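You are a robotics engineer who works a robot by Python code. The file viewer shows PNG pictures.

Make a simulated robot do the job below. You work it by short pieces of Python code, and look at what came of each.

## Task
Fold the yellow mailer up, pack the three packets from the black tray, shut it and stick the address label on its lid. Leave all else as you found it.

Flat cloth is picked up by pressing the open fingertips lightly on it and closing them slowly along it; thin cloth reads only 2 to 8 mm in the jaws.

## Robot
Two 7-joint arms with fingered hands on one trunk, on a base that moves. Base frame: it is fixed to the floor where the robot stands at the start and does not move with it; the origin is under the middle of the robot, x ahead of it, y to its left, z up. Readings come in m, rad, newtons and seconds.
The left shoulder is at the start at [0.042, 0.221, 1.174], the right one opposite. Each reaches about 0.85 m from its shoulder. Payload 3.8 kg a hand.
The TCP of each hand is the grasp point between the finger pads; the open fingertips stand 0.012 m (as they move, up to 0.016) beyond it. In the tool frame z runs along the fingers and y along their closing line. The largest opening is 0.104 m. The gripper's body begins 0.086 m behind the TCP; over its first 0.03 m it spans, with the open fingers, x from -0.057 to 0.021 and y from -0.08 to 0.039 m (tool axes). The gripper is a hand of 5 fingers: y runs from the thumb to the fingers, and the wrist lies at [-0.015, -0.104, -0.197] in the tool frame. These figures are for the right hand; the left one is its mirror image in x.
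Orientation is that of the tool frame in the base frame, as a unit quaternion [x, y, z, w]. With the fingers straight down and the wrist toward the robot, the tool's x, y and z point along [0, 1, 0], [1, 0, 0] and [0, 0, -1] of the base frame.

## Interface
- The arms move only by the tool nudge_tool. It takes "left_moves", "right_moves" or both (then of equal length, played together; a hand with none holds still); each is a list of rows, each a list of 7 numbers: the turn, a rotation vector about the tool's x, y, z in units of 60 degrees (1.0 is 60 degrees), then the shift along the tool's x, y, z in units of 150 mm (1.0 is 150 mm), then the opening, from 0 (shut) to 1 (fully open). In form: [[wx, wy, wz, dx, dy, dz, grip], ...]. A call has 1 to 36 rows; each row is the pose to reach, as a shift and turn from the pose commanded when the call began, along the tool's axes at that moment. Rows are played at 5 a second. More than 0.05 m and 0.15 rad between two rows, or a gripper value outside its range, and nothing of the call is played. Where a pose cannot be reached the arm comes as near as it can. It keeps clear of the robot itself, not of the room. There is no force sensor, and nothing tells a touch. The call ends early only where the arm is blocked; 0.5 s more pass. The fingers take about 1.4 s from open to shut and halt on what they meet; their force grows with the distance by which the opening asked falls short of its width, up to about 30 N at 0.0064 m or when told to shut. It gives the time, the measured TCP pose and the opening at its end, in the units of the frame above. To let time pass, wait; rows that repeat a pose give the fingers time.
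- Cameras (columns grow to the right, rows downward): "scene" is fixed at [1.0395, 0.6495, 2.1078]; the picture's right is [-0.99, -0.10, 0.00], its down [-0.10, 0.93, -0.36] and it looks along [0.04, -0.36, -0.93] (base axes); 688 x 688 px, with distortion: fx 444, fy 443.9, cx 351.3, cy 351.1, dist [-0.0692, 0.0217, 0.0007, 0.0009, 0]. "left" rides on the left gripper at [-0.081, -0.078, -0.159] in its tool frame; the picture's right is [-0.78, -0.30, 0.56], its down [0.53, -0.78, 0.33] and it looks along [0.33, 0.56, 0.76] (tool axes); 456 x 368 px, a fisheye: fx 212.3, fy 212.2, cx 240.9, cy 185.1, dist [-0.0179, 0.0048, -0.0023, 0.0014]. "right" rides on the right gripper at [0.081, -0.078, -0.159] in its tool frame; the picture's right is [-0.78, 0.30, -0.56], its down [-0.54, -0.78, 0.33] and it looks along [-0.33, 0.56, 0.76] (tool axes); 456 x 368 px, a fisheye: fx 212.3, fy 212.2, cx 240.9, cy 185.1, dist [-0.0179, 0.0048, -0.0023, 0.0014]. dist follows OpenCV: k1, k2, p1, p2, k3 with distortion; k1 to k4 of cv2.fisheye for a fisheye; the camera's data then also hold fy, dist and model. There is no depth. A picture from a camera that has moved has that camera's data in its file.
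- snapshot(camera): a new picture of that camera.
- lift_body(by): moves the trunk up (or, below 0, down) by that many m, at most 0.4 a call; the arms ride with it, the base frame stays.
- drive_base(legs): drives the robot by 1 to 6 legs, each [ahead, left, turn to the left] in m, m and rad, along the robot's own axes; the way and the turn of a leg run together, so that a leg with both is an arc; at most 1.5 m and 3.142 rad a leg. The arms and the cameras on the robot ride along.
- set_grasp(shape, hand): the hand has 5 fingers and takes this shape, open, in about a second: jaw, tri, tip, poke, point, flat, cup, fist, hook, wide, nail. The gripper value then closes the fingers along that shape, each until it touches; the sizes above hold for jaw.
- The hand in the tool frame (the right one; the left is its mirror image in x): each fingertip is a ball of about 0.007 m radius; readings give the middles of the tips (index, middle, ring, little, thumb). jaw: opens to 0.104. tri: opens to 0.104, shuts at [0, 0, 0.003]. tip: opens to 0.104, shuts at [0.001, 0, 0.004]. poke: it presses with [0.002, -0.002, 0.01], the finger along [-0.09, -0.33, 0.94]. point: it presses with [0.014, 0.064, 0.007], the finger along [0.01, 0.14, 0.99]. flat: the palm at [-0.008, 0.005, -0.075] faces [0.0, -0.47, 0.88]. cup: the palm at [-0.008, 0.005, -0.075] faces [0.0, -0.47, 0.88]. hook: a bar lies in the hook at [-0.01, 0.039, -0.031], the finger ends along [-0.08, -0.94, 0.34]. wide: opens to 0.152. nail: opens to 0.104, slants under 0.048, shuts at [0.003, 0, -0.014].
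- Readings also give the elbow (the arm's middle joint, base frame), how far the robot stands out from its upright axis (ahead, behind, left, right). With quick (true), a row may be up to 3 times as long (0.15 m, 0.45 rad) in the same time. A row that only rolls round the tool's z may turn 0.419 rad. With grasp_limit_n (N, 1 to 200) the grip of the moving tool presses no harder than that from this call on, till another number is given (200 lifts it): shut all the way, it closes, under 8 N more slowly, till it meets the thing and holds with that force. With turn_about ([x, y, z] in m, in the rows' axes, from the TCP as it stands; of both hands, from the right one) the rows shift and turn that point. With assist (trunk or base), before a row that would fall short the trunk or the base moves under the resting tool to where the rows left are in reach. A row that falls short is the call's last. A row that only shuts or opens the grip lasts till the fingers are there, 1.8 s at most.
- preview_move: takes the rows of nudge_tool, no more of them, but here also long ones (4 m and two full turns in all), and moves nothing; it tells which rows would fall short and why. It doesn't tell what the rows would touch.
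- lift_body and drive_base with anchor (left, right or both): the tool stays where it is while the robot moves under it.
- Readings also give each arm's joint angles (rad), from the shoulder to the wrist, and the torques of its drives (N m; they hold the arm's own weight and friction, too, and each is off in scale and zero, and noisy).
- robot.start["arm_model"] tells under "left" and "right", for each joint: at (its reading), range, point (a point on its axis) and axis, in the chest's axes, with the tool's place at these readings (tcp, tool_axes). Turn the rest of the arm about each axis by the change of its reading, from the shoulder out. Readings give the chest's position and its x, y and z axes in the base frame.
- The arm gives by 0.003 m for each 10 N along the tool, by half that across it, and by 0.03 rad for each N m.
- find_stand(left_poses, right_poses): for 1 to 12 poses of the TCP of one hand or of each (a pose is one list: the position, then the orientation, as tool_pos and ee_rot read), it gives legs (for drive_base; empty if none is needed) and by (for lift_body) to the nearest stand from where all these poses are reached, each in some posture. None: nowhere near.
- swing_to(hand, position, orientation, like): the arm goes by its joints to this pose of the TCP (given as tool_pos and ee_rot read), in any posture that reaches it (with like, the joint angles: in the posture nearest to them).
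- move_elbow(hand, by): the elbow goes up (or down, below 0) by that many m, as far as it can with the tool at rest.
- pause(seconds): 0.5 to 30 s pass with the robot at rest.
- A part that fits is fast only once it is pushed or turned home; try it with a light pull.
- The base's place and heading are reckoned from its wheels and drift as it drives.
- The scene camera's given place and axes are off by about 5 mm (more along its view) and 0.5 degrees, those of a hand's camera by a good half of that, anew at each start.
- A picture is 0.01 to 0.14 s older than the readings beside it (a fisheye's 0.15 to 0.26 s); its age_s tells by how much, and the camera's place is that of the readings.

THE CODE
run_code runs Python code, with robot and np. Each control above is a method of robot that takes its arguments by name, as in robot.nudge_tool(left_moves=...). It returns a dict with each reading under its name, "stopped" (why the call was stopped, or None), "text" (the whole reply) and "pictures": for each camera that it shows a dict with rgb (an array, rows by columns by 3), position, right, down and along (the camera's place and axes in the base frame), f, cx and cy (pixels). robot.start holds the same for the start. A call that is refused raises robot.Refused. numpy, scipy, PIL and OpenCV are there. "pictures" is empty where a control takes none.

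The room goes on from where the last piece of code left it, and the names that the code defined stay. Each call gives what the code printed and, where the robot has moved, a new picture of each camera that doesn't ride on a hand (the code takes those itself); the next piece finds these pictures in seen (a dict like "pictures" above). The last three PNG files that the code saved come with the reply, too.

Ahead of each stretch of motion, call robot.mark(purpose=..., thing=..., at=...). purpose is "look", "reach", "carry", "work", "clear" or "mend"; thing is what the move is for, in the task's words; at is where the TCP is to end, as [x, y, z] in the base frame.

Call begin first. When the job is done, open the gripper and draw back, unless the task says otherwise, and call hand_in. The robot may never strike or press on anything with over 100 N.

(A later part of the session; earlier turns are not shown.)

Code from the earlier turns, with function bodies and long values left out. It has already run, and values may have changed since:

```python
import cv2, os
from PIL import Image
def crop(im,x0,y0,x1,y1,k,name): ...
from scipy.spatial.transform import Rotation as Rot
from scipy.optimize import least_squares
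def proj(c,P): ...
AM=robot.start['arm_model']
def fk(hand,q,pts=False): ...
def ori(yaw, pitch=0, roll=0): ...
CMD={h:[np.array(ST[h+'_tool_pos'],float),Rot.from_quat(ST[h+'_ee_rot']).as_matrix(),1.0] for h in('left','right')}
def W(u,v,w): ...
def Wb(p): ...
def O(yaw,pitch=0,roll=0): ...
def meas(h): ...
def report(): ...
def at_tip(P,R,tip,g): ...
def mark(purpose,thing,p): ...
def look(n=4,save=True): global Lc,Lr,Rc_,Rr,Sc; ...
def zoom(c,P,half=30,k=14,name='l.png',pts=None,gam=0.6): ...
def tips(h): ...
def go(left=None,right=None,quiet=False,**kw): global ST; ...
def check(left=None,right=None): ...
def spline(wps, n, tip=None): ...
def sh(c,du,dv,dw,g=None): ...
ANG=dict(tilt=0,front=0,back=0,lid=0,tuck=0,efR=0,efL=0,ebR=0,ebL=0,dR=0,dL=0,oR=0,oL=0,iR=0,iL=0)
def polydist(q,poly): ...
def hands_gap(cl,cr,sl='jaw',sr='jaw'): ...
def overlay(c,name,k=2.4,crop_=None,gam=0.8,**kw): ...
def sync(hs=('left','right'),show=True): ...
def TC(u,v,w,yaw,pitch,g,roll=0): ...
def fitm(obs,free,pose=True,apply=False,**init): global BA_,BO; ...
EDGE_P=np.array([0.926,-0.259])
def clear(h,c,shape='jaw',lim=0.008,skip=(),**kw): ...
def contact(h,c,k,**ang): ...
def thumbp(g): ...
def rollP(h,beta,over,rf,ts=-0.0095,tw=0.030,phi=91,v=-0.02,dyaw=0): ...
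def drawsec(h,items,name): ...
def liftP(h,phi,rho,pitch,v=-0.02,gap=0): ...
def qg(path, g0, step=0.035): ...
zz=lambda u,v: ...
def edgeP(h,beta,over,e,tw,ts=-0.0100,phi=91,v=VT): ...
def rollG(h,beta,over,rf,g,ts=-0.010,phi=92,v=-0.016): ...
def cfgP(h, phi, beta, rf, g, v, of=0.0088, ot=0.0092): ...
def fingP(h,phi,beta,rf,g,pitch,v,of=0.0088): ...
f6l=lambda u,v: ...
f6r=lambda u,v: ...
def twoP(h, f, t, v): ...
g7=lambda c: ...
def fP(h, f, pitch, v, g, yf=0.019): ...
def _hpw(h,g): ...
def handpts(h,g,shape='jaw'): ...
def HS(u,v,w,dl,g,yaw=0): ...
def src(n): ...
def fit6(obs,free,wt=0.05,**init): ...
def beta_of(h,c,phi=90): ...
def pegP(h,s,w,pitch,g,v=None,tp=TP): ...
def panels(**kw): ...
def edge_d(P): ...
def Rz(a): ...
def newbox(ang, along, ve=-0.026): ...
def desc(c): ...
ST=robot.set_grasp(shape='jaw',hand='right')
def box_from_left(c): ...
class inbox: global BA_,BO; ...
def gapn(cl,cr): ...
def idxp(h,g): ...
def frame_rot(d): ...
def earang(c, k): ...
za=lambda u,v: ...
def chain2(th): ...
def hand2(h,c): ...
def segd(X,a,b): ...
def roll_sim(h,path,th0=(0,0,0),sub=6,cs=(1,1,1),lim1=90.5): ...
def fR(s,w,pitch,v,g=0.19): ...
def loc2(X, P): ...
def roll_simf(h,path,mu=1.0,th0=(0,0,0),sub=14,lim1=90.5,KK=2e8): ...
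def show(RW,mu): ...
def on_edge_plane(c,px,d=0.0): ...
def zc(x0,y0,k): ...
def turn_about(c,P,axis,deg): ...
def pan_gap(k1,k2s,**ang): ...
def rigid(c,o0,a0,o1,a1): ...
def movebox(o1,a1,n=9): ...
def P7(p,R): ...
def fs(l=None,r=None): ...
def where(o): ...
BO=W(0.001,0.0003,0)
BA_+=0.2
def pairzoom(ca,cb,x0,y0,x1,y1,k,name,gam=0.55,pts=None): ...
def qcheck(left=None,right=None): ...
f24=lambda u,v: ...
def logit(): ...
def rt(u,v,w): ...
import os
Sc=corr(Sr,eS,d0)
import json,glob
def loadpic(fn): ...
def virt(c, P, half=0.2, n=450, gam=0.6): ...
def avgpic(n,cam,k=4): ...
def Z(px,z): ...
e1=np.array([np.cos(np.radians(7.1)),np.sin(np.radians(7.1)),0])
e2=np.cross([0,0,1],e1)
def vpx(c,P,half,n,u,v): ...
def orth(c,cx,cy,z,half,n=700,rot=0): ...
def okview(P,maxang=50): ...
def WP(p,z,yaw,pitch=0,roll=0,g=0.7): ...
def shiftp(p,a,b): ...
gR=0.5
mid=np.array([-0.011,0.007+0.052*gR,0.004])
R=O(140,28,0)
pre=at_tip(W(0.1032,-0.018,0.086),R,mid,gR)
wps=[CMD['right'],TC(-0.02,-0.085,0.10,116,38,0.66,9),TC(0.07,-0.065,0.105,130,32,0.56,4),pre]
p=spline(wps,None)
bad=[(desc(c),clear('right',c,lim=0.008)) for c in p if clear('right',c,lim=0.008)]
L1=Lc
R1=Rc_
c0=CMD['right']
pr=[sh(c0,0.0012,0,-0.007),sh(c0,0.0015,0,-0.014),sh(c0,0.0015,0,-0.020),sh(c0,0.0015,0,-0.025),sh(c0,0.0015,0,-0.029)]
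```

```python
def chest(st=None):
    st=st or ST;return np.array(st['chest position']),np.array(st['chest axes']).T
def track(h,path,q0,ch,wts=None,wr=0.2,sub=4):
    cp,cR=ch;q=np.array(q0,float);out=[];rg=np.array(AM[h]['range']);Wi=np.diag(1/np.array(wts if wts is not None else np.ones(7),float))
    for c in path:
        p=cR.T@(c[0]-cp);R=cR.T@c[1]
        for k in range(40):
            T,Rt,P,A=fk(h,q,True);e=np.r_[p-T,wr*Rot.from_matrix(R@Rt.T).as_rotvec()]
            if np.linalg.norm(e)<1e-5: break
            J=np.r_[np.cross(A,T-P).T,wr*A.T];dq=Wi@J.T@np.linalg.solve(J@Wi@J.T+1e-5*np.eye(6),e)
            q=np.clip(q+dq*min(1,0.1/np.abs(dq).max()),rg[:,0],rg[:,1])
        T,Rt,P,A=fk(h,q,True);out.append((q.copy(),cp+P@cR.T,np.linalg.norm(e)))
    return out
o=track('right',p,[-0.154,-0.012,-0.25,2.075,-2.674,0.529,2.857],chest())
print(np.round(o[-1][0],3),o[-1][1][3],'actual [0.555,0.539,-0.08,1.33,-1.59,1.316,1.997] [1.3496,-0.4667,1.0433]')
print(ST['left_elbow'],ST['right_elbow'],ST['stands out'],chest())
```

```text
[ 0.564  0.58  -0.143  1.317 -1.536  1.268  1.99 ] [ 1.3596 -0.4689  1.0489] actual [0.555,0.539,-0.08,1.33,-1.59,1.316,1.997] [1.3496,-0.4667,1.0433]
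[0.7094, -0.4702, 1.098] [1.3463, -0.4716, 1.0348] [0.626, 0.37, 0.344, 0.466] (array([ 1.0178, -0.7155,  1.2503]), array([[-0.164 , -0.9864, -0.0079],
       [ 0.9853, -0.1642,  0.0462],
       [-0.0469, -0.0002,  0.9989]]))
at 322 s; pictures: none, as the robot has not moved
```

```python
A0=EDGE_P@e1[:2];
def AD(a,d,z=0.9): return np.r_[EDGE_P+(a-A0)*e1[:2]+d*e2[:2],z]
def toAD(P): P=np.array(P);return np.stack([P[...,:2]@e1[:2],(P[...,:2]-EDGE_P)@e2[:2],P[...,2]],-1)
print(toAD(BO),toAD(np.r_[ST['robot x, y, heading'][:2],0]))
def simchest(a,d,t,z):
    th=np.radians(97.1+t);f=np.interp(z,[1.05,1.178,1.249],[0.05,0.001,-0.0185]);pt=np.interp(z,[1.05,1.178,1.249],[0.24,0.113,0.0486])
    R=Rot.from_euler('ZY',[th,pt]).as_matrix();return AD(a,d,z)+f*np.array([np.cos(th),np.sin(th),0]),R
def segd(p,a,b):
    t=np.clip(((p-a)@(b-a))/((b-a)@(b-a)),0,1);return np.linalg.norm(p-a-t[:,None]*(b-a),axis=1)
def card_d(P):
    q=toAD(P);V=[np.array(v) for v in[(0.130,0.9),(0.287,1.165),(0.33,0.9)]];p=q[:,1:]
    d=np.min([segd(p,a,b) for a,b in zip(V,V[1:]+V[:1])],0)
    ins=np.all([(b[0]-a[0])*(p[:,1]-a[1])-(b[1]-a[1])*(p[:,0]-a[0])<0 for a,b in zip(V,V[1:]+V[:1])],0);d[ins]=0
    return np.hypot(d,np.maximum(1.374-q[:,0],0))
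def table_d(P):
    q=toAD(P);return np.where(q[:,1]>0,q[:,2]-0.9,np.hypot(np.maximum(q[:,2]-0.9,0),q[:,1]))
def armpts(J):
    S,E,Wr=J[1],J[3],J[5];P=[];r=[];n=[]
    for t in np.linspace(0,1,10): P.append(S+(E-S)*t);r.append(0.045);n.append('upper')
    P.append(E);r.append(0.065);n.append('elbow')
    for t in np.linspace(0,1,12): P.append(E+(Wr-E)*t);r.append(0.04);n.append('fore')
    P.append(Wr);r.append(0.062);n.append('wrist')
    return np.array(n),np.array(P),np.array(r)
def box_d(P,**kw):
    Q=Wb(P);return np.min([polydist((Q-T[:3,3])@T[:3,:3],poly) for k,(T,poly) in panels(**kw).items() if k!='base'],0)
def arm_clear(h,path,q0,ch,shape='jaw',show=True,**kw):
    o=track(h,path,q0,ch);best={};rg=np.array(AM[h]['range']);jm=(9,0,0)
    for i,(c,(q,J,e)) in enumerate(zip(path,o)):
        n,P,r=armpts(J);n2,P2,r2=handpts(h,c[2],shape);P2=c[0]+P2@c[1].T
        for nm,nn,d in(('arm-table',n,table_d(P)-r),('arm-card',n,card_d(P)-r),('hand-card',n2,card_d(P2)-r2),('arm-box',n,box_d(P,**kw)-r),('hand-box',n2,box_d(P2,**kw)-r2)):
            if nm not in best or d.min()<best[nm][0]: best[nm]=(d.min(),nn[d.argmin()],i)
        m=np.minimum(q-rg[:,0],rg[:,1]-q)
        if m.min()<jm[0]: jm=(m.min(),m.argmin()+1,i)
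    if show: print({k:'%.0f %s@%d'%(v[0]*1000,v[1],v[2]) for k,v in best.items()},'Jmargin %.2f J%d@%d'%jm,'err %.4f'%max(x[2] for x in o),'elbow end',np.round(toAD(o[-1][1][3]),2),'q',np.round(o[-1][0],2))
    return o
def swivel_ik(h,c,ch,elbow_z,qs):
    cp,cR=ch;p=cR.T@(c[0]-cp);R=cR.T@c[1];rg=np.array(AM[h]['range'])
    def f(q):
        T,Rt,P,A=fk(h,q,True);return np.r_[p-T,0.2*Rot.from_matrix(R@Rt.T).as_rotvec(),0.3*((cp+cR@P[3])[2]-elbow_z)]
    s=least_squares(f,np.clip(qs,rg[:,0]+0.01,rg[:,1]-0.01),bounds=(rg[:,0],rg[:,1]));return s.x,np.linalg.norm(s.fun)
BO_now,BA_now=BO.copy(),BA_
BO=AD(0.79,0.165);BA_=7.1+28
CH=simchest(0.99,-0.298,30,1.149)
def EP(a,d,z,hd,pitch=0,roll=0,g=0.9): return [AD(a,d,z),ori(hd+7.1,pitch,roll),g]
plum=EP(1.216,0.424,0.911,180.6,0,-10);fud=EP(1.165,0.522,0.911,90.8,0,0);red=EP(1.339,0.478,0.911,41.3,0,0)
def up(c,dz,g=None): return [c[0]+[0,0,dz],c[1],c[2] if g is None else g]
start=EP(1.10,0.24,1.03,180,0,-5)
def carry(pick,roll,w):
    hd=np.degrees(np.arctan2(pick[1][1,1],pick[1][0,1]))%360-7.1
    pl=TC(0,-0.008,w,180,0,0.85,roll)
    return [pick,up(pick,0.04),[(pick[0]*0.6+W(0.1,-0.06,0)*0.4)*[1,1,0]+[0,0,0.995],ori(7.1+hd*0.65+208*0.35,0,roll),0.85],TC(0.14,-0.035,0.10,180-(208-hd)*0.2,0,0.85,roll),TC(0.02,-0.012,0.092,180,0,0.85,roll),up(pl,0.03),pl]
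for ez in(1.0,1.05,1.10,1.15):
    q0,e=swivel_ik('right',start,CH,ez,[1.3,0.7,-1.0,1.6,1.6,-1.6,-0.5]);print('== elbow',ez,np.round(q0,2),round(e,4))
    o=arm_clear('right',spline([start,up(plum,0.05),plum],None),q0,CH,'wide')
    for k,(pk,roll,w,nx) in enumerate([(plum,-10,0.009,fud),(fud,0,0.022,red),(red,0,0.035,None)]):
        o=arm_clear('right',spline(carry(pk,roll,w),None),o[-1][0],CH,'wide')
        if nx: 
            back=carry(nx,0,w)[::-1];back[0]=carry(pk,roll,w)[-1];back[1]=up(back[0],0.03)
            o=arm_clear('right',spline(back,None),o[-1][0],CH,'wide')
BO,BA_=BO_now.copy(),BA_now
```

```text
[1.0008 0.1442 0.9   ] [ 0.9199 -0.4441  0.    ]
== elbow 1.0 [ 0.41  0.97  0.39  1.97  1.59 -1.84 -0.66] 0.0
{'arm-table': '42 elbow@0', 'arm-card': '17 fore@6', 'hand-card': '47 cam@7', 'arm-box': '300 wrist@0', 'hand-box': '138 little@0'} Jmargin 0.17 J6@0 err 0.0000 elbow end [1.31 0.08 1.04] q [ 0.8   1.01 -0.01  0.99  1.42 -1.64 -1.49]
{'arm-table': '-6 elbow@15', 'arm-card': '18 fore@0', 'hand-card': '48 cam@0', 'arm-box': '27 wrist@14', 'hand-box': '19 thumb@13'} Jmargin 0.25 J6@2 err 0.0000 elbow end [1.17 0.08 0.96] q [ 0.85  0.5  -0.59  1.84  1.21 -1.5  -0.76]
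{'arm-table': '2 elbow@0', 'arm-card': '62 elbow@11', 'hand-card': '171 cuff@15', 'arm-box': '16 wrist@1', 'hand-box': '16 little@6'} Jmargin 0.26 J6@2 err 0.0000 elbow end [1.26 0.11 1.03] q [ 0.96  0.84 -0.25  1.08  0.6  -1.26  0.29]
{'arm-table': '10 elbow@19', 'arm-card': '62 elbow@8', 'hand-card': '171 cuff@3', 'arm-box': '-8 wrist@18', 'hand-box': '9 cuff@18'} Jmargin 0.28 J6@16 err 0.0000 elbow end [1.15 0.1  0.97] q [ 0.95  0.46 -0.6   1.69  1.33 -1.61 -0.71]
{'arm-table': '19 elbow@0', 'arm-card': '34 fore@22', 'hand-card': '80 cuff@20', 'arm-box': '-8 wrist@0', 'hand-box': '9 cuff@0'} Jmargin 0.28 J6@1 err 0.0000 elbow end [1.32 0.08 1.04] q [ 0.77  1.04 -0.14  1.14  0.38 -1.5   1.01]
{'arm-table': '26 elbow@25', 'arm-card': '33 fore@2', 'hand-card': '80 cuff@3', 'arm-box': '-8 wrist@25', 'hand-box': '9 cuff@24'} Jmargin 0.33 J6@23 err 0.0000 elbow end [1.15 0.11 0.99] q [ 1.01  0.5  -0.67  1.69  1.4  -1.58 -0.68]
== elbow 1.05 [ 0.19  1.2   0.45  1.97  1.76 -1.62 -0.69] 0.0
{'arm-table': '93 elbow@0', 'arm-card': '10 fore@6', 'hand-card': '47 cam@7', 'arm-box': '300 wrist@0', 'hand-box': '138 little@0'} Jmargin 0.34 J6@4 err 0.0000 elbow end [1.33 0.08 1.06] q [ 0.84  1.12 -0.25  0.99  1.63 -1.54 -1.49]
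{'arm-table': '24 elbow@15', 'arm-card': '10 fore@0', 'hand-card': '48 cam@0', 'arm-box': '27 wrist@14', 'hand-box': '19 thumb@13'} Jmargin 0.37 J6@1 err 0.0000 elbow end [1.19 0.1  0.99] q [ 0.96  0.62 -0.75  1.84  1.32 -1.38 -0.71]
{'arm-table': '32 elbow@0', 'arm-card': '64 elbow@6', 'hand-card': '171 cuff@15', 'arm-box': '16 wrist@1', 'hand-box': '16 little@6'} Jmargin 0.39 J6@2 err 0.0000 elbow end [1.28 0.11 1.05] q [ 1.03  0.95 -0.49  1.08  0.76 -1.19  0.38]
{'arm-table': '34 elbow@19', 'arm-card': '64 elbow@13', 'hand-card': '171 cuff@3', 'arm-box': '-8 wrist@18', 'hand-box': '9 cuff@18'} Jmargin 0.40 J6@16 err 0.0000 elbow end [1.17 0.11 1.  ] q [ 1.04  0.55 -0.75  1.69  1.44 -1.5  -0.69]
{'arm-table': '43 elbow@0', 'arm-card': '37 fore@22', 'hand-card': '80 cuff@20', 'arm-box': '-8 wrist@0', 'hand-box': '9 cuff@0'} Jmargin 0.38 J4@9 err 0.0000 elbow end [1.32 0.09 1.21] q [-0.69  2.02  0.29  1.14  1.43 -0.99  1.42]
{'arm-table': '39 elbow@25', 'arm-card': '37 fore@2', 'hand-card': '80 cuff@3', 'arm-box': '-8 wrist@25', 'hand-box': '9 cuff@24'} Jmargin 0.38 J4@15 err 0.0000 elbow end [1.16 0.12 1.  ] q [ 1.06  0.55 -0.74  1.69  1.45 -1.52 -0.67]
== elbow 1.1 [ 2.93  1.77 -2.42  1.97  1.91 -1.44 -0.73] 0.0
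{'arm-table': '143 elbow@0', 'arm-card': '7 fore@6', 'hand-card': '47 cam@7', 'arm-box': '300 wrist@0', 'hand-box': '138 little@0'} Jmargin 0.00 J3@3 err 0.0000 elbow end [1.34 0.08 1.18] q [ 2.26  1.24 -2.53  0.99  2.65 -1.15 -1.74]
{'arm-table': '144 wrist@15', 'arm-card': '6 fore@0', 'hand-card': '48 cam@0', 'arm-box': '27 wrist@14', 'hand-box': '19 thumb@13'} Jmargin 0.00 J3@2 err 0.0000 elbow end [1.18 0.13 1.25] q [ 2.25  0.65 -2.34  1.84  2.4  -0.5  -1.02]
{'arm-table': '146 wrist@19', 'arm-card': '98 fore@16', 'hand-card': '171 cuff@15', 'arm-box': '16 wrist@1', 'hand-box': '16 little@6'} Jmargin 0.00 J3@5 err 0.0000 elbow end [1.28 0.12 1.2 ] q [ 2.21  0.99 -2.57  1.08  1.73 -0.65  0.6 ]
{'arm-table': '157 wrist@19', 'arm-card': '96 fore@2', 'hand-card': '171 cuff@3', 'arm-box': '-8 wrist@18', 'hand-box': '9 cuff@18'} Jmargin 0.00 J3@0 err 0.0000 elbow end [1.18 0.14 1.22] q [ 2.1   0.68 -2.14  1.69  2.4  -0.78 -0.97]
{'arm-table': '135 elbow@14', 'arm-card': '31 fore@22', 'hand-card': '80 cuff@20', 'arm-box': '-8 wrist@0', 'hand-box': '9 cuff@0'} Jmargin 0.00 J3@7 err 0.0000 elbow end [1.33 0.09 1.19] q [ 2.32  1.22 -2.57  1.14  1.27 -1.09  1.4 ]
{'arm-table': '141 elbow@9', 'arm-card': '32 fore@2', 'hand-card': '80 cuff@3', 'arm-box': '-8 wrist@25', 'hand-box': '9 cuff@24'} Jmargin 0.01 J3@0 err 0.0000 elbow end [1.18 0.14 1.23] q [ 2.12  0.68 -2.13  1.69  2.41 -0.8  -0.96]
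== elbow 1.15 [ 1.74  1.7  -1.35  1.97  2.06 -1.28 -0.81] 0.0
{'arm-table': '146 wrist@7', 'arm-card': '1 fore@7', 'hand-card': '47 cam@7', 'arm-box': '300 wrist@0', 'hand-box': '138 little@0'} Jmargin 0.58 J6@4 err 0.0000 elbow end [1.35 0.08 1.13] q [ 1.53  1.34 -1.45  0.99  2.2  -1.28 -1.58]
{'arm-table': '144 wrist@15', 'arm-card': '1 fore@0', 'hand-card': '48 cam@0', 'arm-box': '27 wrist@14', 'hand-box': '19 thumb@13'} Jmargin 0.52 J4@9 err 0.0000 elbow end [1.22 0.14 1.12] q [ 1.59  0.84 -1.53  1.84  1.72 -0.92 -0.69]
{'arm-table': '146 wrist@19', 'arm-card': '79 fore@16', 'hand-card': '171 cuff@15', 'arm-box': '16 wrist@1', 'hand-box': '16 little@6'} Jmargin 0.52 J4@6 err 0.0000 elbow end [1.3  0.11 1.13] q [ 1.64  1.14 -1.57  1.08  1.24 -0.93  0.57]
{'arm-table': '156 elbow@19', 'arm-card': '79 fore@2', 'hand-card': '171 cuff@3', 'arm-box': '-8 wrist@18', 'hand-box': '9 cuff@18'} Jmargin 0.52 J4@12 err 0.0000 elbow end [1.2  0.15 1.12] q [ 1.6   0.77 -1.5   1.69  1.91 -1.06 -0.73]
{'arm-table': '146 wrist@25', 'arm-card': '27 fore@22', 'hand-card': '80 cuff@20', 'arm-box': '-8 wrist@0', 'hand-box': '9 cuff@0'} Jmargin 0.38 J4@9 err 0.0000 elbow end [1.35 0.08 1.14] q [ 1.63  1.34 -1.57  1.14  0.97 -1.27  1.3 ]
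{'arm-table': '163 elbow@25', 'arm-card': '28 fore@2', 'hand-card': '80 cuff@3', 'arm-box': '-8 wrist@25', 'hand-box': '9 cuff@24'} Jmargin 0.38 J4@15 err 0.0000 elbow end [1.2  0.15 1.13] q [ 1.64  0.77 -1.51  1.69  1.93 -1.08 -0.73]
at 322 s; pictures: none, as the robot has not moved
```

```python
BO=AD(0.775,0.17);BA_=7.1+28
def arm_min(h,path,q0,ch):
    o=track(h,path,q0,ch);a=b=9;m=9;rg=np.array(AM[h]['range']);reach=0
    for (q,J,e) in o:
        n,P,r=armpts(J);a=min(a,(table_d(P)-r).min());b=min(b,(card_d(P)-r).min());reach=max(reach,np.linalg.norm(J[5]-J[1]));m=min(m,np.minimum(q-rg[:,0],rg[:,1]-q).min())
    return o,a,b,reach,m
plum=EP(1.216,0.422,0.911,180.6,0,-14);fud=EP(1.163,0.522,0.911,90.8,0,-8);red=EP(1.339,0.478,0.911,41.3,0,-8)
res=[]
for a_ in(0.90,0.93,0.96):
  for t_,d_ in((20,-0.28),(30,-0.298),(42,-0.312)):
    for z_ in(1.12,1.17):
      for ez in(1.04,1.08):
        CH=simchest(a_,d_,t_,z_)
        q0,e=swivel_ik('right',start,CH,ez,[0.8,1.1,-0.3,1.9,1.7,-1.6,-0.7])
        path=spline([start,up(plum,0.05),plum],5)+spline(carry(plum,-14,0.009),10)
        o,a,b,reach,m=arm_min('right',path,q0,CH)
        rr=[np.linalg.norm(c[0]+c[1]@np.array([-0.015,-0.104,-0.197])-o[0][1][1]) for c in(fud,red)]
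        res.append((a_,t_,z_,ez,round(a*1000),round(b*1000),round(reach,3),np.round(rr,3).tolist(),round(m,2)))
for r_ in res: print(r_)
BO,BA_=BO_now.copy(),BA_now
```

```text
(0.9, 20, 1.12, 1.04, -5, 28, np.float64(0.586), [0.567, 0.588], np.float64(0.19))
(0.9, 20, 1.12, 1.08, 142, 25, np.float64(0.586), [0.567, 0.588], np.float64(0.04))
(0.9, 20, 1.17, 1.04, 6, 34, np.float64(0.601), [0.587, 0.606], np.float64(0.22))
(0.9, 20, 1.17, 1.08, 24, 32, np.float64(0.601), [0.587, 0.606], np.float64(0.27))
(0.9, 30, 1.12, 1.04, 91, 26, np.float64(0.585), [0.559, 0.585], np.float64(0.28))
(0.9, 30, 1.12, 1.08, 125, 25, np.float64(0.585), [0.559, 0.585], np.float64(0.04))
(0.9, 30, 1.17, 1.04, 94, 32, np.float64(0.598), [0.576, 0.6], np.float64(0.25))
(0.9, 30, 1.17, 1.08, 133, 31, np.float64(0.598), [0.576, 0.6], np.float64(0.05))
(0.9, 42, 1.12, 1.04, 85, 33, np.float64(0.59), [0.551, 0.584], np.float64(0.15))
(0.9, 42, 1.12, 1.08, 119, 33, np.float64(0.59), [0.551, 0.584], np.float64(0.0))
(0.9, 42, 1.17, 1.04, 89, 34, np.float64(0.598), [0.565, 0.595], np.float64(0.19))
(0.9, 42, 1.17, 1.08, 126, 34, np.float64(0.598), [0.565, 0.595], np.float64(0.14))
(0.93, 20, 1.12, 1.04, -9, 20, np.float64(0.574), [0.565, 0.581], np.float64(0.21))
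(0.93, 20, 1.12, 1.08, 1, 19, np.float64(0.574), [0.565, 0.581], np.float64(0.25))
(0.93, 20, 1.17, 1.04, 7, 26, np.float64(0.591), [0.585, 0.599], np.float64(0.24))
(0.93, 20, 1.17, 1.08, 22, 24, np.float64(0.591), [0.585, 0.599], np.float64(0.3))
(0.93, 30, 1.12, 1.04, 91, 17, np.float64(0.573), [0.555, 0.576], np.float64(0.26))
(0.93, 30, 1.12, 1.08, 124, 16, np.float64(0.573), [0.555, 0.576], np.float64(0.15))
(0.93, 30, 1.17, 1.04, 41, 24, np.float64(0.586), [0.573, 0.591], np.float64(0.28))
(0.93, 30, 1.17, 1.08, 132, 22, np.float64(0.586), [0.573, 0.591], np.float64(0.07))
(0.93, 42, 1.12, 1.04, 84, 24, np.float64(0.575), [0.545, 0.573], np.float64(0.17))
(0.93, 42, 1.12, 1.08, 121, 23, np.float64(0.575), [0.545, 0.573], np.float64(0.0))
(0.93, 42, 1.17, 1.04, 88, 25, np.float64(0.584), [0.559, 0.584], np.float64(0.24))
(0.93, 42, 1.17, 1.08, 125, 24, np.float64(0.584), [0.559, 0.584], np.float64(0.14))
(0.96, 20, 1.12, 1.04, -6, 13, np.float64(0.564), [0.564, 0.574], np.float64(0.25))
(0.96, 20, 1.12, 1.08, 8, 9, np.float64(0.564), [0.564, 0.574], np.float64(0.3))
(0.96, 20, 1.17, 1.04, 11, 19, np.float64(0.581), [0.584, 0.593], np.float64(0.27))
(0.96, 20, 1.17, 1.08, 26, 16, np.float64(0.581), [0.584, 0.593], np.float64(0.34))
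(0.96, 30, 1.12, 1.04, 90, 8, np.float64(0.561), [0.552, 0.568], np.float64(0.12))
(0.96, 30, 1.12, 1.08, 125, 7, np.float64(0.561), [0.552, 0.568], np.float64(0.25))
(0.96, 30, 1.17, 1.04, 28, 17, np.float64(0.576), [0.571, 0.584], np.float64(0.31))
(0.96, 30, 1.17, 1.08, 132, 15, np.float64(0.576), [0.571, 0.584], np.float64(0.06))
(0.96, 42, 1.12, 1.04, 83, 15, np.float64(0.562), [0.54, 0.563], np.float64(0.2))
(0.96, 42, 1.12, 1.08, 120, 15, np.float64(0.562), [0.54, 0.563], np.float64(0.0))
(0.96, 42, 1.17, 1.04, 87, 17, np.float64(0.571), [0.555, 0.575], np.float64(0.27))
(0.96, 42, 1.17, 1.08, 124, 15, np.float64(0.571), [0.555, 0.575], np.float64(0.15))
at 322 s; pictures: none, as the robot has not moved
```

```python
cl=CMD['left'];cr=CMD['right']
grip=TC(-0.1052,-0.004,0.0155,0,0,0.0)
Bn=AD(0.765,0.175);An=7.1+29
def moved(c,f):
    R=Rot.from_euler('z',(An-BA_)*f,degrees=True).as_matrix();o=BO+(Bn-BO)*f
    return [o+R@(c[0]-BO),R@c[1],c[2]]
p1l=[[grip[0],grip[1],0.1],grip,grip,sh(grip,0,0,-0.001)]
p1r=[cr,sh(cr,0,0,0.008),sh(cr,0,-0.002,0.022,0.62),sh(cr,0.006,-0.008,0.045,0.7)]
g2=sh(grip,0,0,-0.0015)
fr=np.cumsum([0.3,0.7,1,1,1,1,1,1,0.8,0.5,0.25]);fr/=fr[-1]
p2l=[moved(g2,f) for f in fr]
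rend=EP(1.26,-0.08,1.13,148,28,0,0.8)
p2r=spline([p1r[-1],sh(cr,0.04,-0.04,0.10,0.75),rend],len(p2l))
print([clear('right',c) for c in p1r[2:]+p2r[:3]])
o=arm_clear('right',p1r+p2r,ST['right_joint angles'],chest());o=arm_clear('left',p1l+p2l,ST['left_joint angles'],chest())
if check(p1l+p2l,p1r+p2r):
    mark('carry','yellow mailer',p2l[-1][0]);go(left=p1l+p2l,right=p1r+p2r,grasp_limit_n=12)
    BO=Bn.copy();BA_=An
    look(6);overlay(Lc,'l.png');overlay(Sc,'a.png',5,(380,200,560,340))
```

```text
[[], [], [], [], []]
{'arm-table': '108 wrist@0', 'arm-card': '98 wrist@0', 'hand-card': '115 cuff@0', 'arm-box': '150 wrist@0', 'hand-box': '-6 middle@1'} Jmargin 0.37 J6@14 err 0.0000 elbow end [ 1.35 -0.41  1.04] q [-0.05  0.73  0.79  2.03 -1.29  1.64  2.39]
{'arm-table': '149 wrist@6', 'arm-card': '532 wrist@3', 'hand-card': '432 middle@0', 'arm-box': '28 wrist@3', 'hand-box': '-9 ring@5'} Jmargin 0.63 J2@3 err 0.0000 elbow end [ 0.53 -0.24  1.1 ] q [ 0.87  0.63 -0.66  1.18  1.38 -1.26 -0.92]
t 325.5
left box [-0.321   0.058   0.0147] err [ 0.0003 -0.0009  0.0007] rot [ 0.0026 -0.003  -0.0045] w 0.0051 q [0.864, 0.641, -0.661, 1.203, 1.389, -1.253, -0.918] tq [13.11, 5.14, 5.64, 3.93, 0.1, 0.16, -0.12]
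right box [ 0.1959 -0.2842  0.229 ] err [ 0.0013 -0.0021 -0.001 ] rot [ 0.0006 -0.0026  0.0009] w 0.0828 q [-0.035, 0.702, 0.805, 2.04, -1.3, 1.669, 2.396] tq [6.46, 9.27, 3.65, 3.36, 0.84, -0.74, 0.02]
at 325 s; pictures: scene, r.png, l.png, a.png
```

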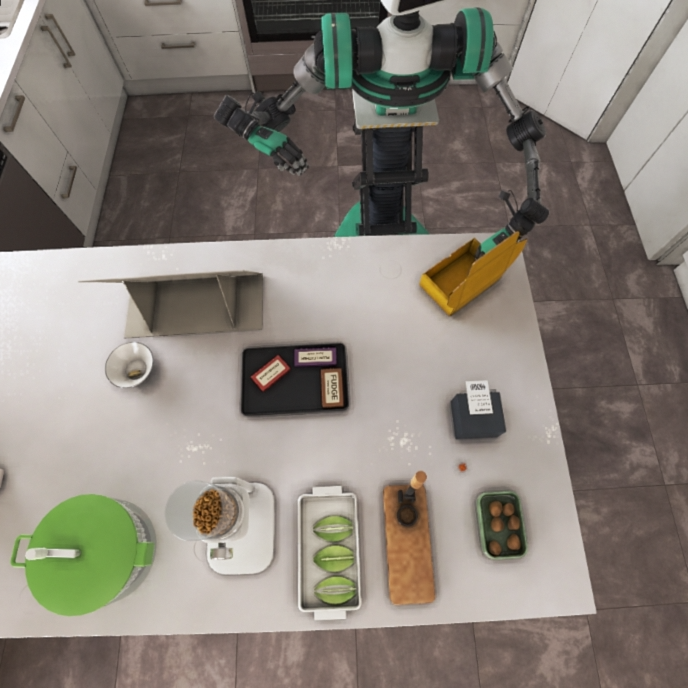

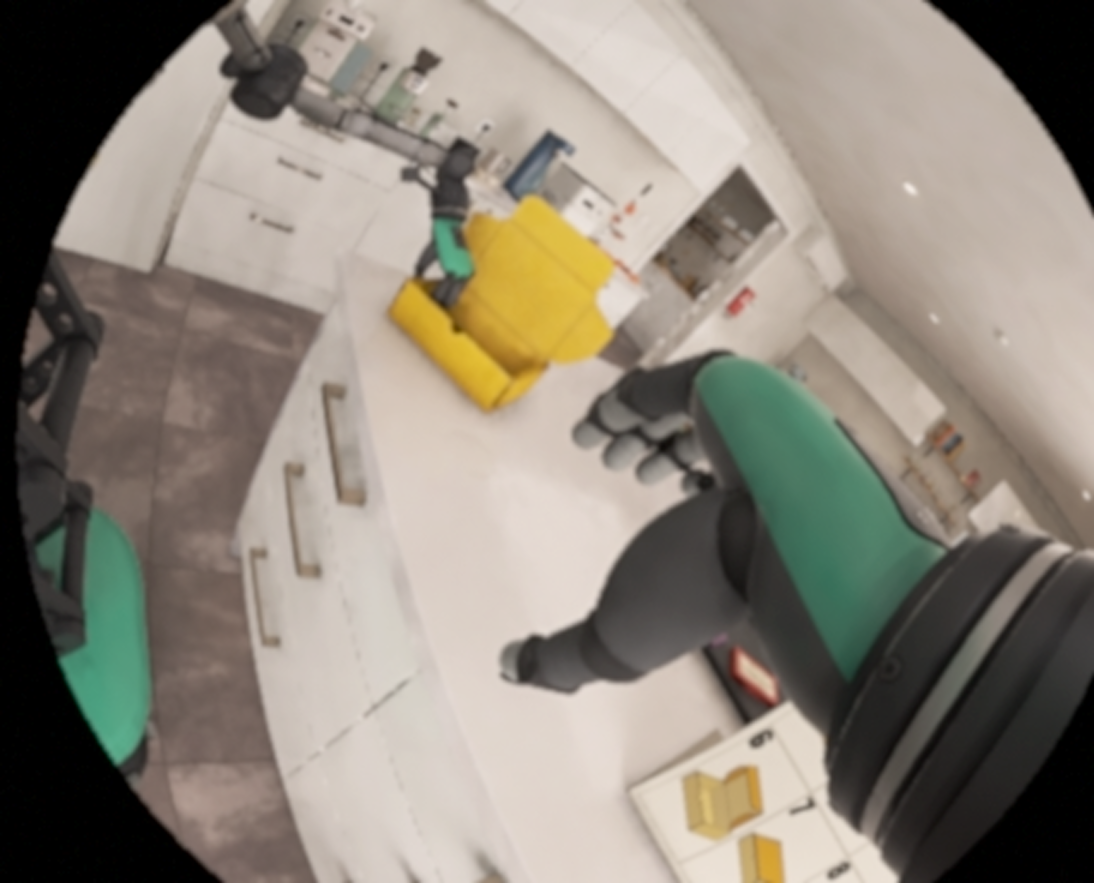

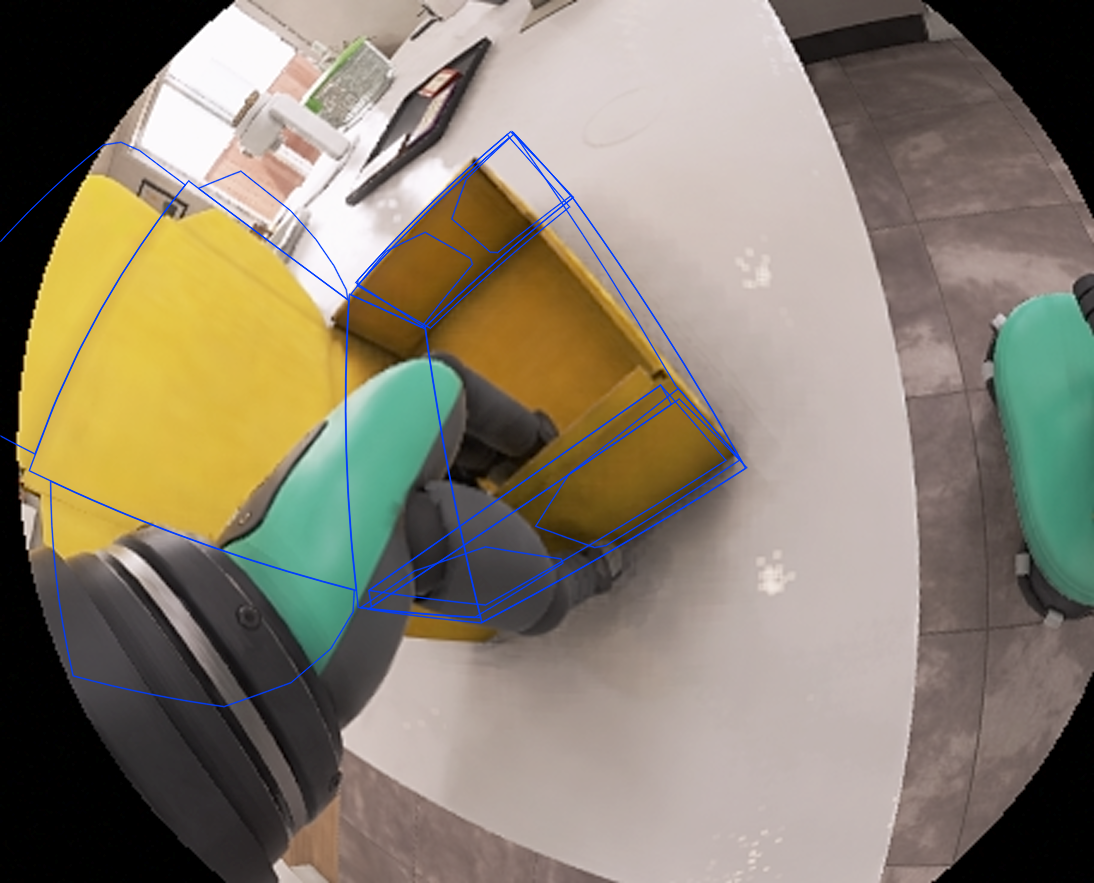

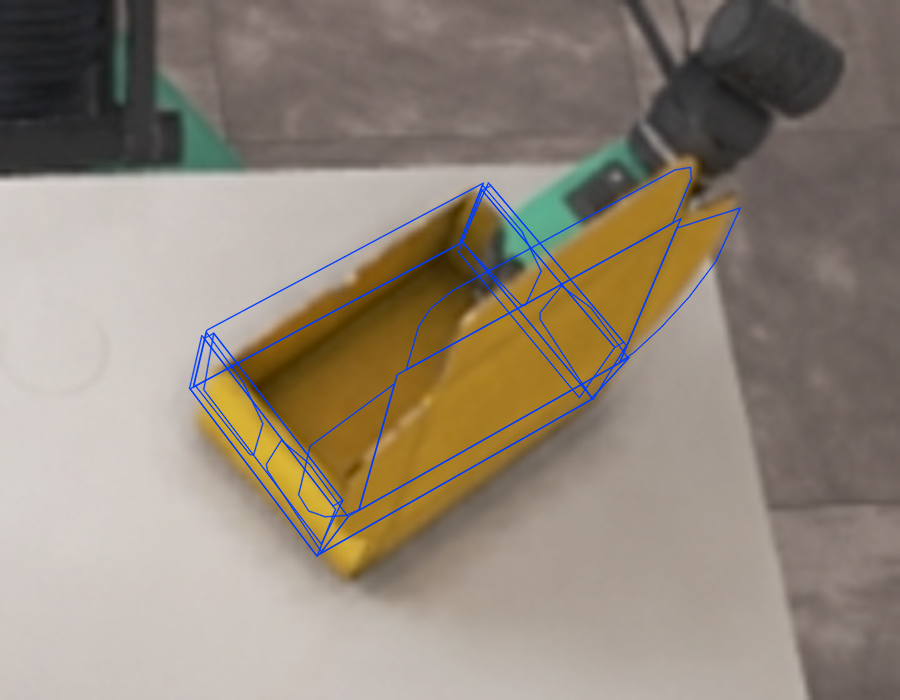

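```python
obs=[(Lc,'base',(-.108,-.0695),f24(739,458)),(Lc,'back',(.1055,.131),f24(331,325)),(Lc,'base',(.101,.067),f24(407,356)),
(Lc,'front',(-.1055,-.133),f24(665,371)),(Lc,'front',(.1055,-.133),f24(477,157)),(Lc,'lid',(.098,.265),f24(168,222)),(Lc,'lid',(-.098,.265),f24(25,487))]
r=fitm(obs,['front','back','lid'],apply=True);ANG.update(r);print(BO,BA_,toAD(BO))
overlay(Sc,'a.png',5,(380,200,560,340))
Pc=AD(1.57,0.21,1.03)
o=[];last=None
fsL=sorted(glob.glob('pics/*_left.json'),key=lambda s:int(os.path.basename(s).split('_')[0]));fsR=sorted(glob.glob('pics/*_right.json'),key=lambda s:int(os.path.basename(s).split('_')[0]))
nrm=-e2*0.866+np.array([0,0,0.5])
for fn in fsL+fsR:
    j=json.load(open(fn));p=np.array(j['position'])
    if last is not None and np.linalg.norm(p-last)<0.01: continue
    last=p;d=Pc-p;D=np.linalg.norm(d);ang=np.degrees(np.arccos(d@np.array(j['along'])/D))
    if ang<50: o.append((-(-d/D@nrm)/D**2,fn))
o.sort();print(o[:6])
def cardview(c):
    X,Y=np.meshgrid(np.linspace(1.37,1.80,860),np.linspace(1,0,600))
    Q=EDGE_P[None,None]+(X-A0)[...,None]*e1[:2]+(0.137+0.15*Y)[...,None]*e2[:2];Q=np.concatenate([Q,(0.903+0.26*Y)[...,None]],-1)
    uv=proj(c,Q.reshape(-1,3)).reshape(*X.shape,2).astype(np.float32);return cv2.remap(c['rgb'],uv[...,0],uv[...,1],cv2.INTER_CUBIC)
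Image.fromarray(cardview(Rc_)).save('r.png');Image.fromarray(np.vstack([cardview(loadpic(x[1])) for x in o[:2]])).save('l.png')
```

```text
du,dv mm, turn [-2.7 11.8  6.4] {'front': np.float64(88.8), 'back': np.float64(84.3), 'lid': np.float64(12.3)} res [1.2 0.6 2.2 0.6 1.1 3.9 1.8]
[ 0.7743 -0.0924  0.9   ] 42.487593226080875 [0.757 0.184 0.9  ]
[(np.float64(-0.6040654700993331), 'pics/042_right.json'), (np.float64(-0.5285882896220114), 'pics/833_left.json'), (np.float64(-0.49329782684566564), 'pics/848_left.json'), (np.float64(-0.43436456447666577), 'pics/426_left.json'), (np.float64(-0.4343298865276897), 'pics/1354_left.json'), (np.float64(-0.43238796371906957), 'pics/063_right.json')]
at 325 s; pictures: a.png, r.png, l.png
```

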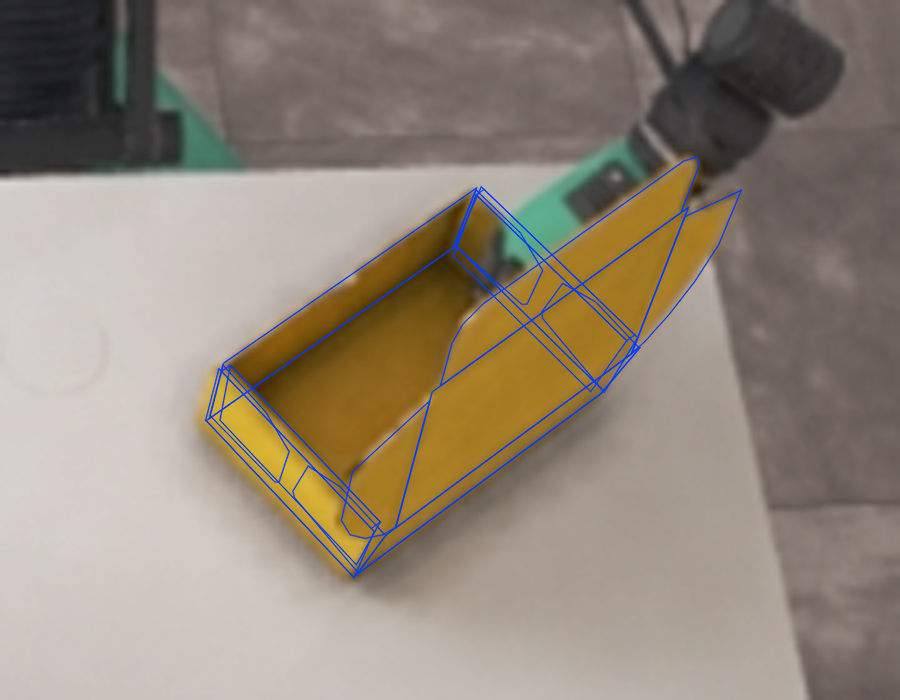

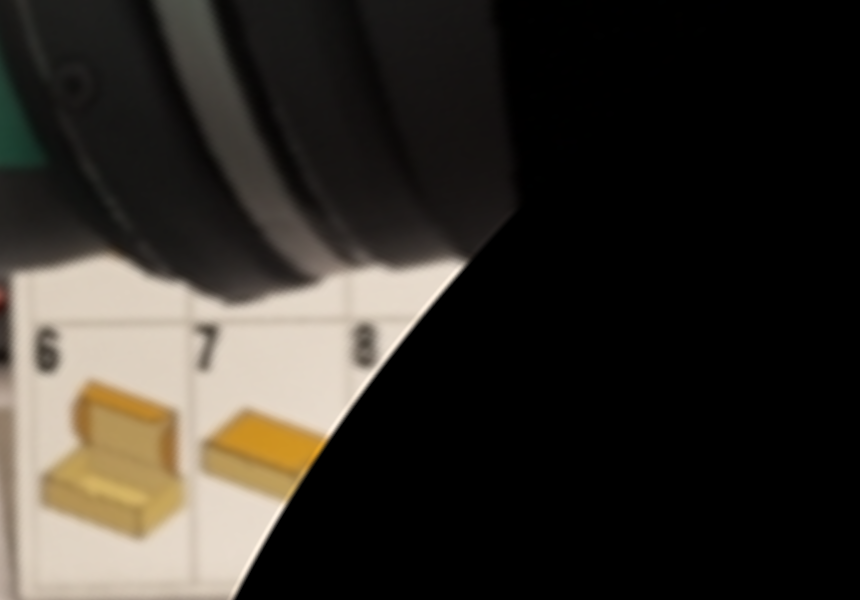

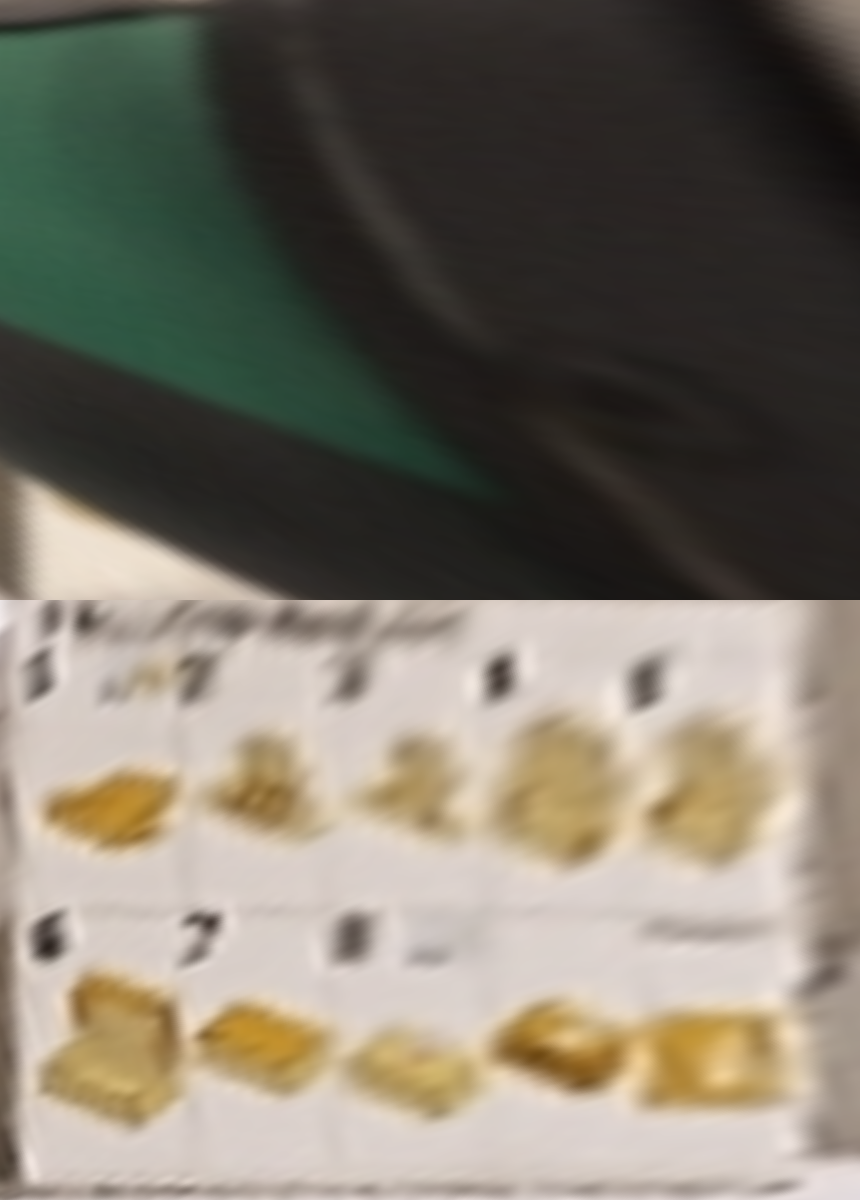

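```python
cl=CMD['left'];print(desc(cl),np.round(Wb(tips('left')),4).tolist())
lend=EP(0.69,0.0,1.10,17,22,0,0.0)
pl=[sh(cl,0,0,0.001,0.25),sh(cl,0,0,0.004,0.28)]+spline([sh(cl,0,0,0.004,0.28),sh(cl,0,-0.002,0.05,0.28),sh(cl,0,-0.015,0.095,0.25),lend],None)
print([clear('left',c,lim=0.004) for c in pl[1:]])
o=arm_clear('left',pl,ST['left_joint angles'],chest())
# right: end pose of the swing and its view of the card
rawR=dict(Rr);pR,RRr=meas('right')
def camat(c,cam=Rc_,h='right'):
    p0,R0_=meas(h);D=c[1]@R0_.T;o=dict(cam);o['position']=c[0]+D@(cam['position']-p0)
    for k in('right','down','along'): o[k]=D@cam[k]
    return o
cardpts=np.array([AD(1.62,0.145,0.915),AD(1.77,0.145,0.915),AD(1.77,0.21,1.03),AD(1.62,0.21,1.03),AD(1.385,0.28,1.15)])
for hd,pt in[(90,10),(75,10),(60,10),(60,0),(45,10),(45,20)]:
    c=EP(1.33,-0.07,1.14,hd,pt,0);cm=camat(c)
    q,e=swivel_ik('right',c,chest(),1.15,[0.8,0.9,-0.3,1.9,1.2,-1.7,1.0])
    print(hd,pt,np.round(proj(cm,cardpts)*2.4).tolist(),np.round(q,2),round(e,4))
if check(left=pl):
    mark('clear','yellow mailer',lend[0]);go(left=pl)
```

```text
(array([-0.1037, -0.0043,  0.014 ]), 'yaw -6 pitch 0 g 0.00') [[-0.0957, -0.0118, 0.0099], [-0.0945, 0.0047, 0.0108], [-0.0964, 0.0206, 0.0153], [-0.0952, 0.037, 0.0267], [-0.1143, -0.005, 0.0135]]
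[[], [], [], [], [], [], [], []]
{'arm-table': '150 wrist@0', 'arm-card': '749 wrist@0', 'hand-card': '654 middle@4', 'arm-box': '17 wrist@0', 'hand-box': '6 palm@2'} Jmargin 0.60 J6@5 err 0.0000 elbow end [ 0.46 -0.33  1.11] q [ 0.57  0.97 -0.22  1.8   1.92 -1.35 -0.87]
90 10 [[685.0, 564.0], [758.0, 609.0], [827.0, 538.0], [762.0, 482.0], [697.0, 242.0]] [-0.73  1.02  1.24  2.34  1.3  -1.32  0.29] 0.0
75 10 [[652.0, 493.0], [728.0, 523.0], [785.0, 446.0], [715.0, 402.0], [622.0, 176.0]] [-0.67  1.06  1.16  2.42  1.07 -1.45  0.62] 0.0
60 10 [[607.0, 429.0], [685.0, 443.0], [730.0, 360.0], [657.0, 330.0], [537.0, 120.0]] [-0.51  1.12  0.98  2.46  0.88 -1.65  0.91] 0.0
60 0 [[644.0, 384.0], [724.0, 401.0], [776.0, 321.0], [700.0, 288.0], [577.0, 71.0]] [-0.23  1.17  0.78  2.33  1.   -1.81  0.86] 0.0
45 10 [[552.0, 372.0], [630.0, 370.0], [664.0, 283.0], [589.0, 267.0], [441.0, 76.0]] [-0.21  1.18  0.65  2.46  0.72 -1.9   1.15] 0.0
45 20 [[516.0, 422.0], [590.0, 420.0], [620.0, 331.0], [548.0, 315.0], [410.0, 125.0]] [-0.27  1.18  0.63  2.51  0.55 -1.86  1.18] 0.0115
t 328.6
left box [-0.1627 -0.1121  0.1985] err [-0.0015 -0.0009 -0.0015] rot [0.0043 0.0022 0.0064] w 0.0025 q [0.562, 0.983, -0.22, 1.808, 1.92, -1.34, -0.864] tq [10.4, 6.95, 6.38, 3.02, 0.93, 0.58, -0.01]
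right box [ 0.2574 -0.5088  0.2292] err [ 0.0002 -0.0022 -0.0008] rot [-0.0019 -0.0004  0.0016] w 0.0828 q [-0.033, 0.703, 0.805, 2.04, -1.299, 1.67, 2.398] tq [5.64, 8.89, 3.96, 3.67, 0.73, -0.79, -0.05]
at 329 s; pictures: scene
```

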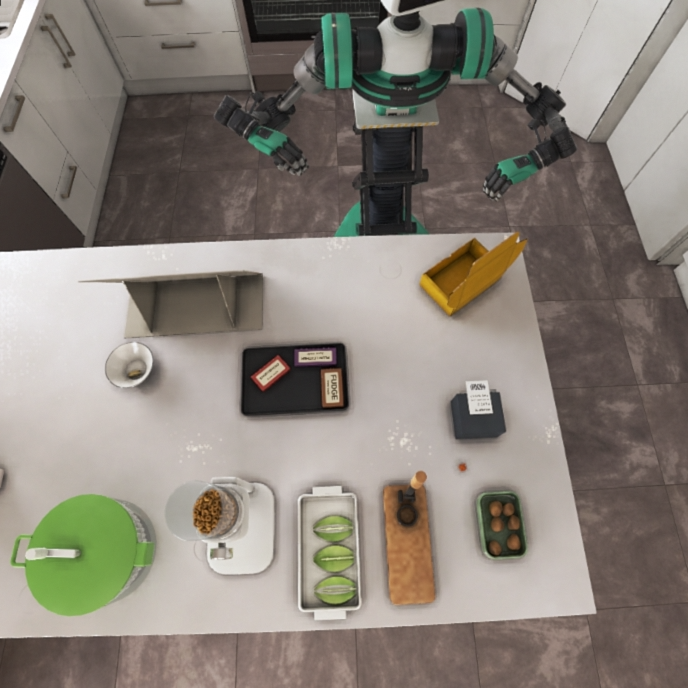

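```python
c=EP(1.33,0.0,1.14,48,0,0,0.8)
for ez in(1.12,1.16,1.2):
    q,e=swivel_ik('right',c,chest(),ez,[0.3,1.0,0.1,2.1,1.0,-1.8,1.0]);print(ez,np.round(q,2),round(e,4))
q,e=swivel_ik('right',c,chest(),1.16,[0.3,1.0,0.1,2.1,1.0,-1.8,1.0])
cp,cR=chest();q0=np.array(ST['right_joint angles'])
for t in np.linspace(0,1,9):
    T_,R_,P_,A_=fk('right',q0+(q-q0)*t,True);n2,P2,r2=handpts('right',0.8);P2=cp+(T_+P2@R_.T)@cR.T
    print(np.round(toAD(cp+cR@T_),2),'card %.0f'%(1000*(card_d(P2)-r2).min()))
mark('reach','packets',c[0])
try:
    ST=robot.swing_to(hand='right',position=[float(x) for x in c[0]],orientation=P7(c[0],c[1])[3:],like=[float(x) for x in q])
    print(ST['stopped'],ST['t'],ST['right_joint angles'],toAD(ST['right_elbow']));CMD['right']=c;report()
except robot.Refused as ex: print('REFUSED',ex)
```

```text
1.12 [ 0.49  1.01  0.09  2.1   0.64 -2.01  0.92] 0.0007
1.16 [ 0.47  1.18  0.03  2.1   0.8  -1.9   1.04] 0.0
1.2 [ 0.48  1.35 -0.06  2.1   0.93 -1.79  1.14] 0.0
[ 1.26 -0.08  1.13] card 290
[ 1.21 -0.03  1.24] card 318
[ 1.21 -0.    1.35] card 344
[1.24 0.03 1.42] card 351
[1.29 0.07 1.44] card 327
[1.33 0.11 1.4 ] card 271
[1.34 0.12 1.31] card 215
[1.34 0.09 1.21] card 166
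[1.33 0.   1.14] card 191
None 333.6 [0.476, 1.368, -0.07, 2.101, 0.951, -1.77, 1.164] [ 1.4221 -0.3481  1.2084]
left box [-0.1623 -0.1118  0.1984] err [-0.0011 -0.0006 -0.0016] rot [-0.0018  0.0023  0.0042] w 0.0001 q [0.567, 0.988, -0.232, 1.803, 1.927, -1.333, -0.869] tq [10.28, 7.79, 6.8, 3.55, 0.78, 0.6, -0.02]
right box [ 0.3604 -0.4806  0.2386] err [-0.0002  0.0013 -0.0014] rot [ 0.0052  0.003  -0.0021] w 0.0828 q [0.476, 1.368, -0.07, 2.101, 0.951, -1.77, 1.164] tq [9.06, 8.93, 6.97, 0.71, -0.66, 0.36, 0.01]
at 334 s; pictures: scene
```

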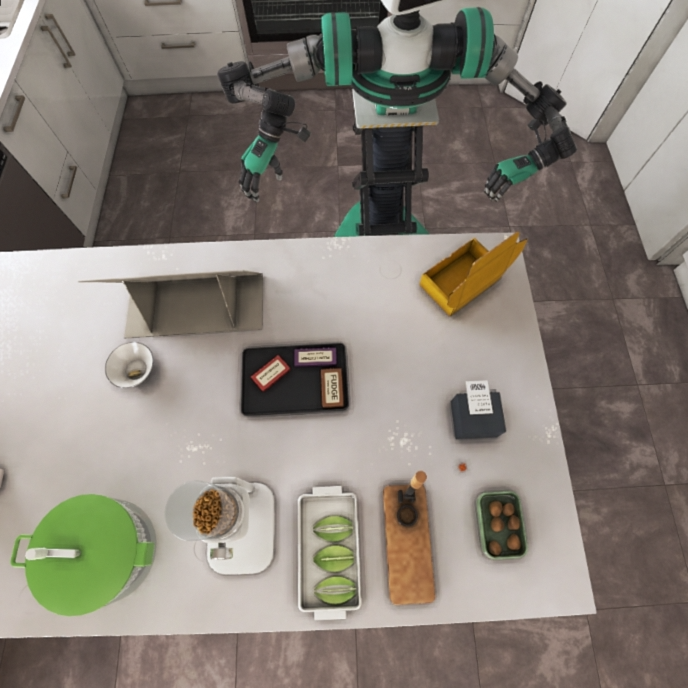

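```python
look(10,False);sync(('right',))
Image.fromarray(cv2.resize(cardview(Rc_),None,fx=1.4,fy=1.4,interpolation=cv2.INTER_CUBIC)).save('a.png')
crop((255*(Rc_['rgb']/255.)**0.9).astype(np.uint8),0,0,456,368,2.4,'r.png')
```

```text
sync right dp [ 0.  0. -0.] drot [-0. -0. -0.] rms 0.0003 tips [[0.0059, 0.0488, 0.004], [-0.011, 0.048, 0.004], [-0.0269, 0.0491, -0.0], [-0.042, 0.046, -0.014], [0.0, -0.0489, 0.0029]]
at 334 s; pictures: scene, a.png, r.png
```

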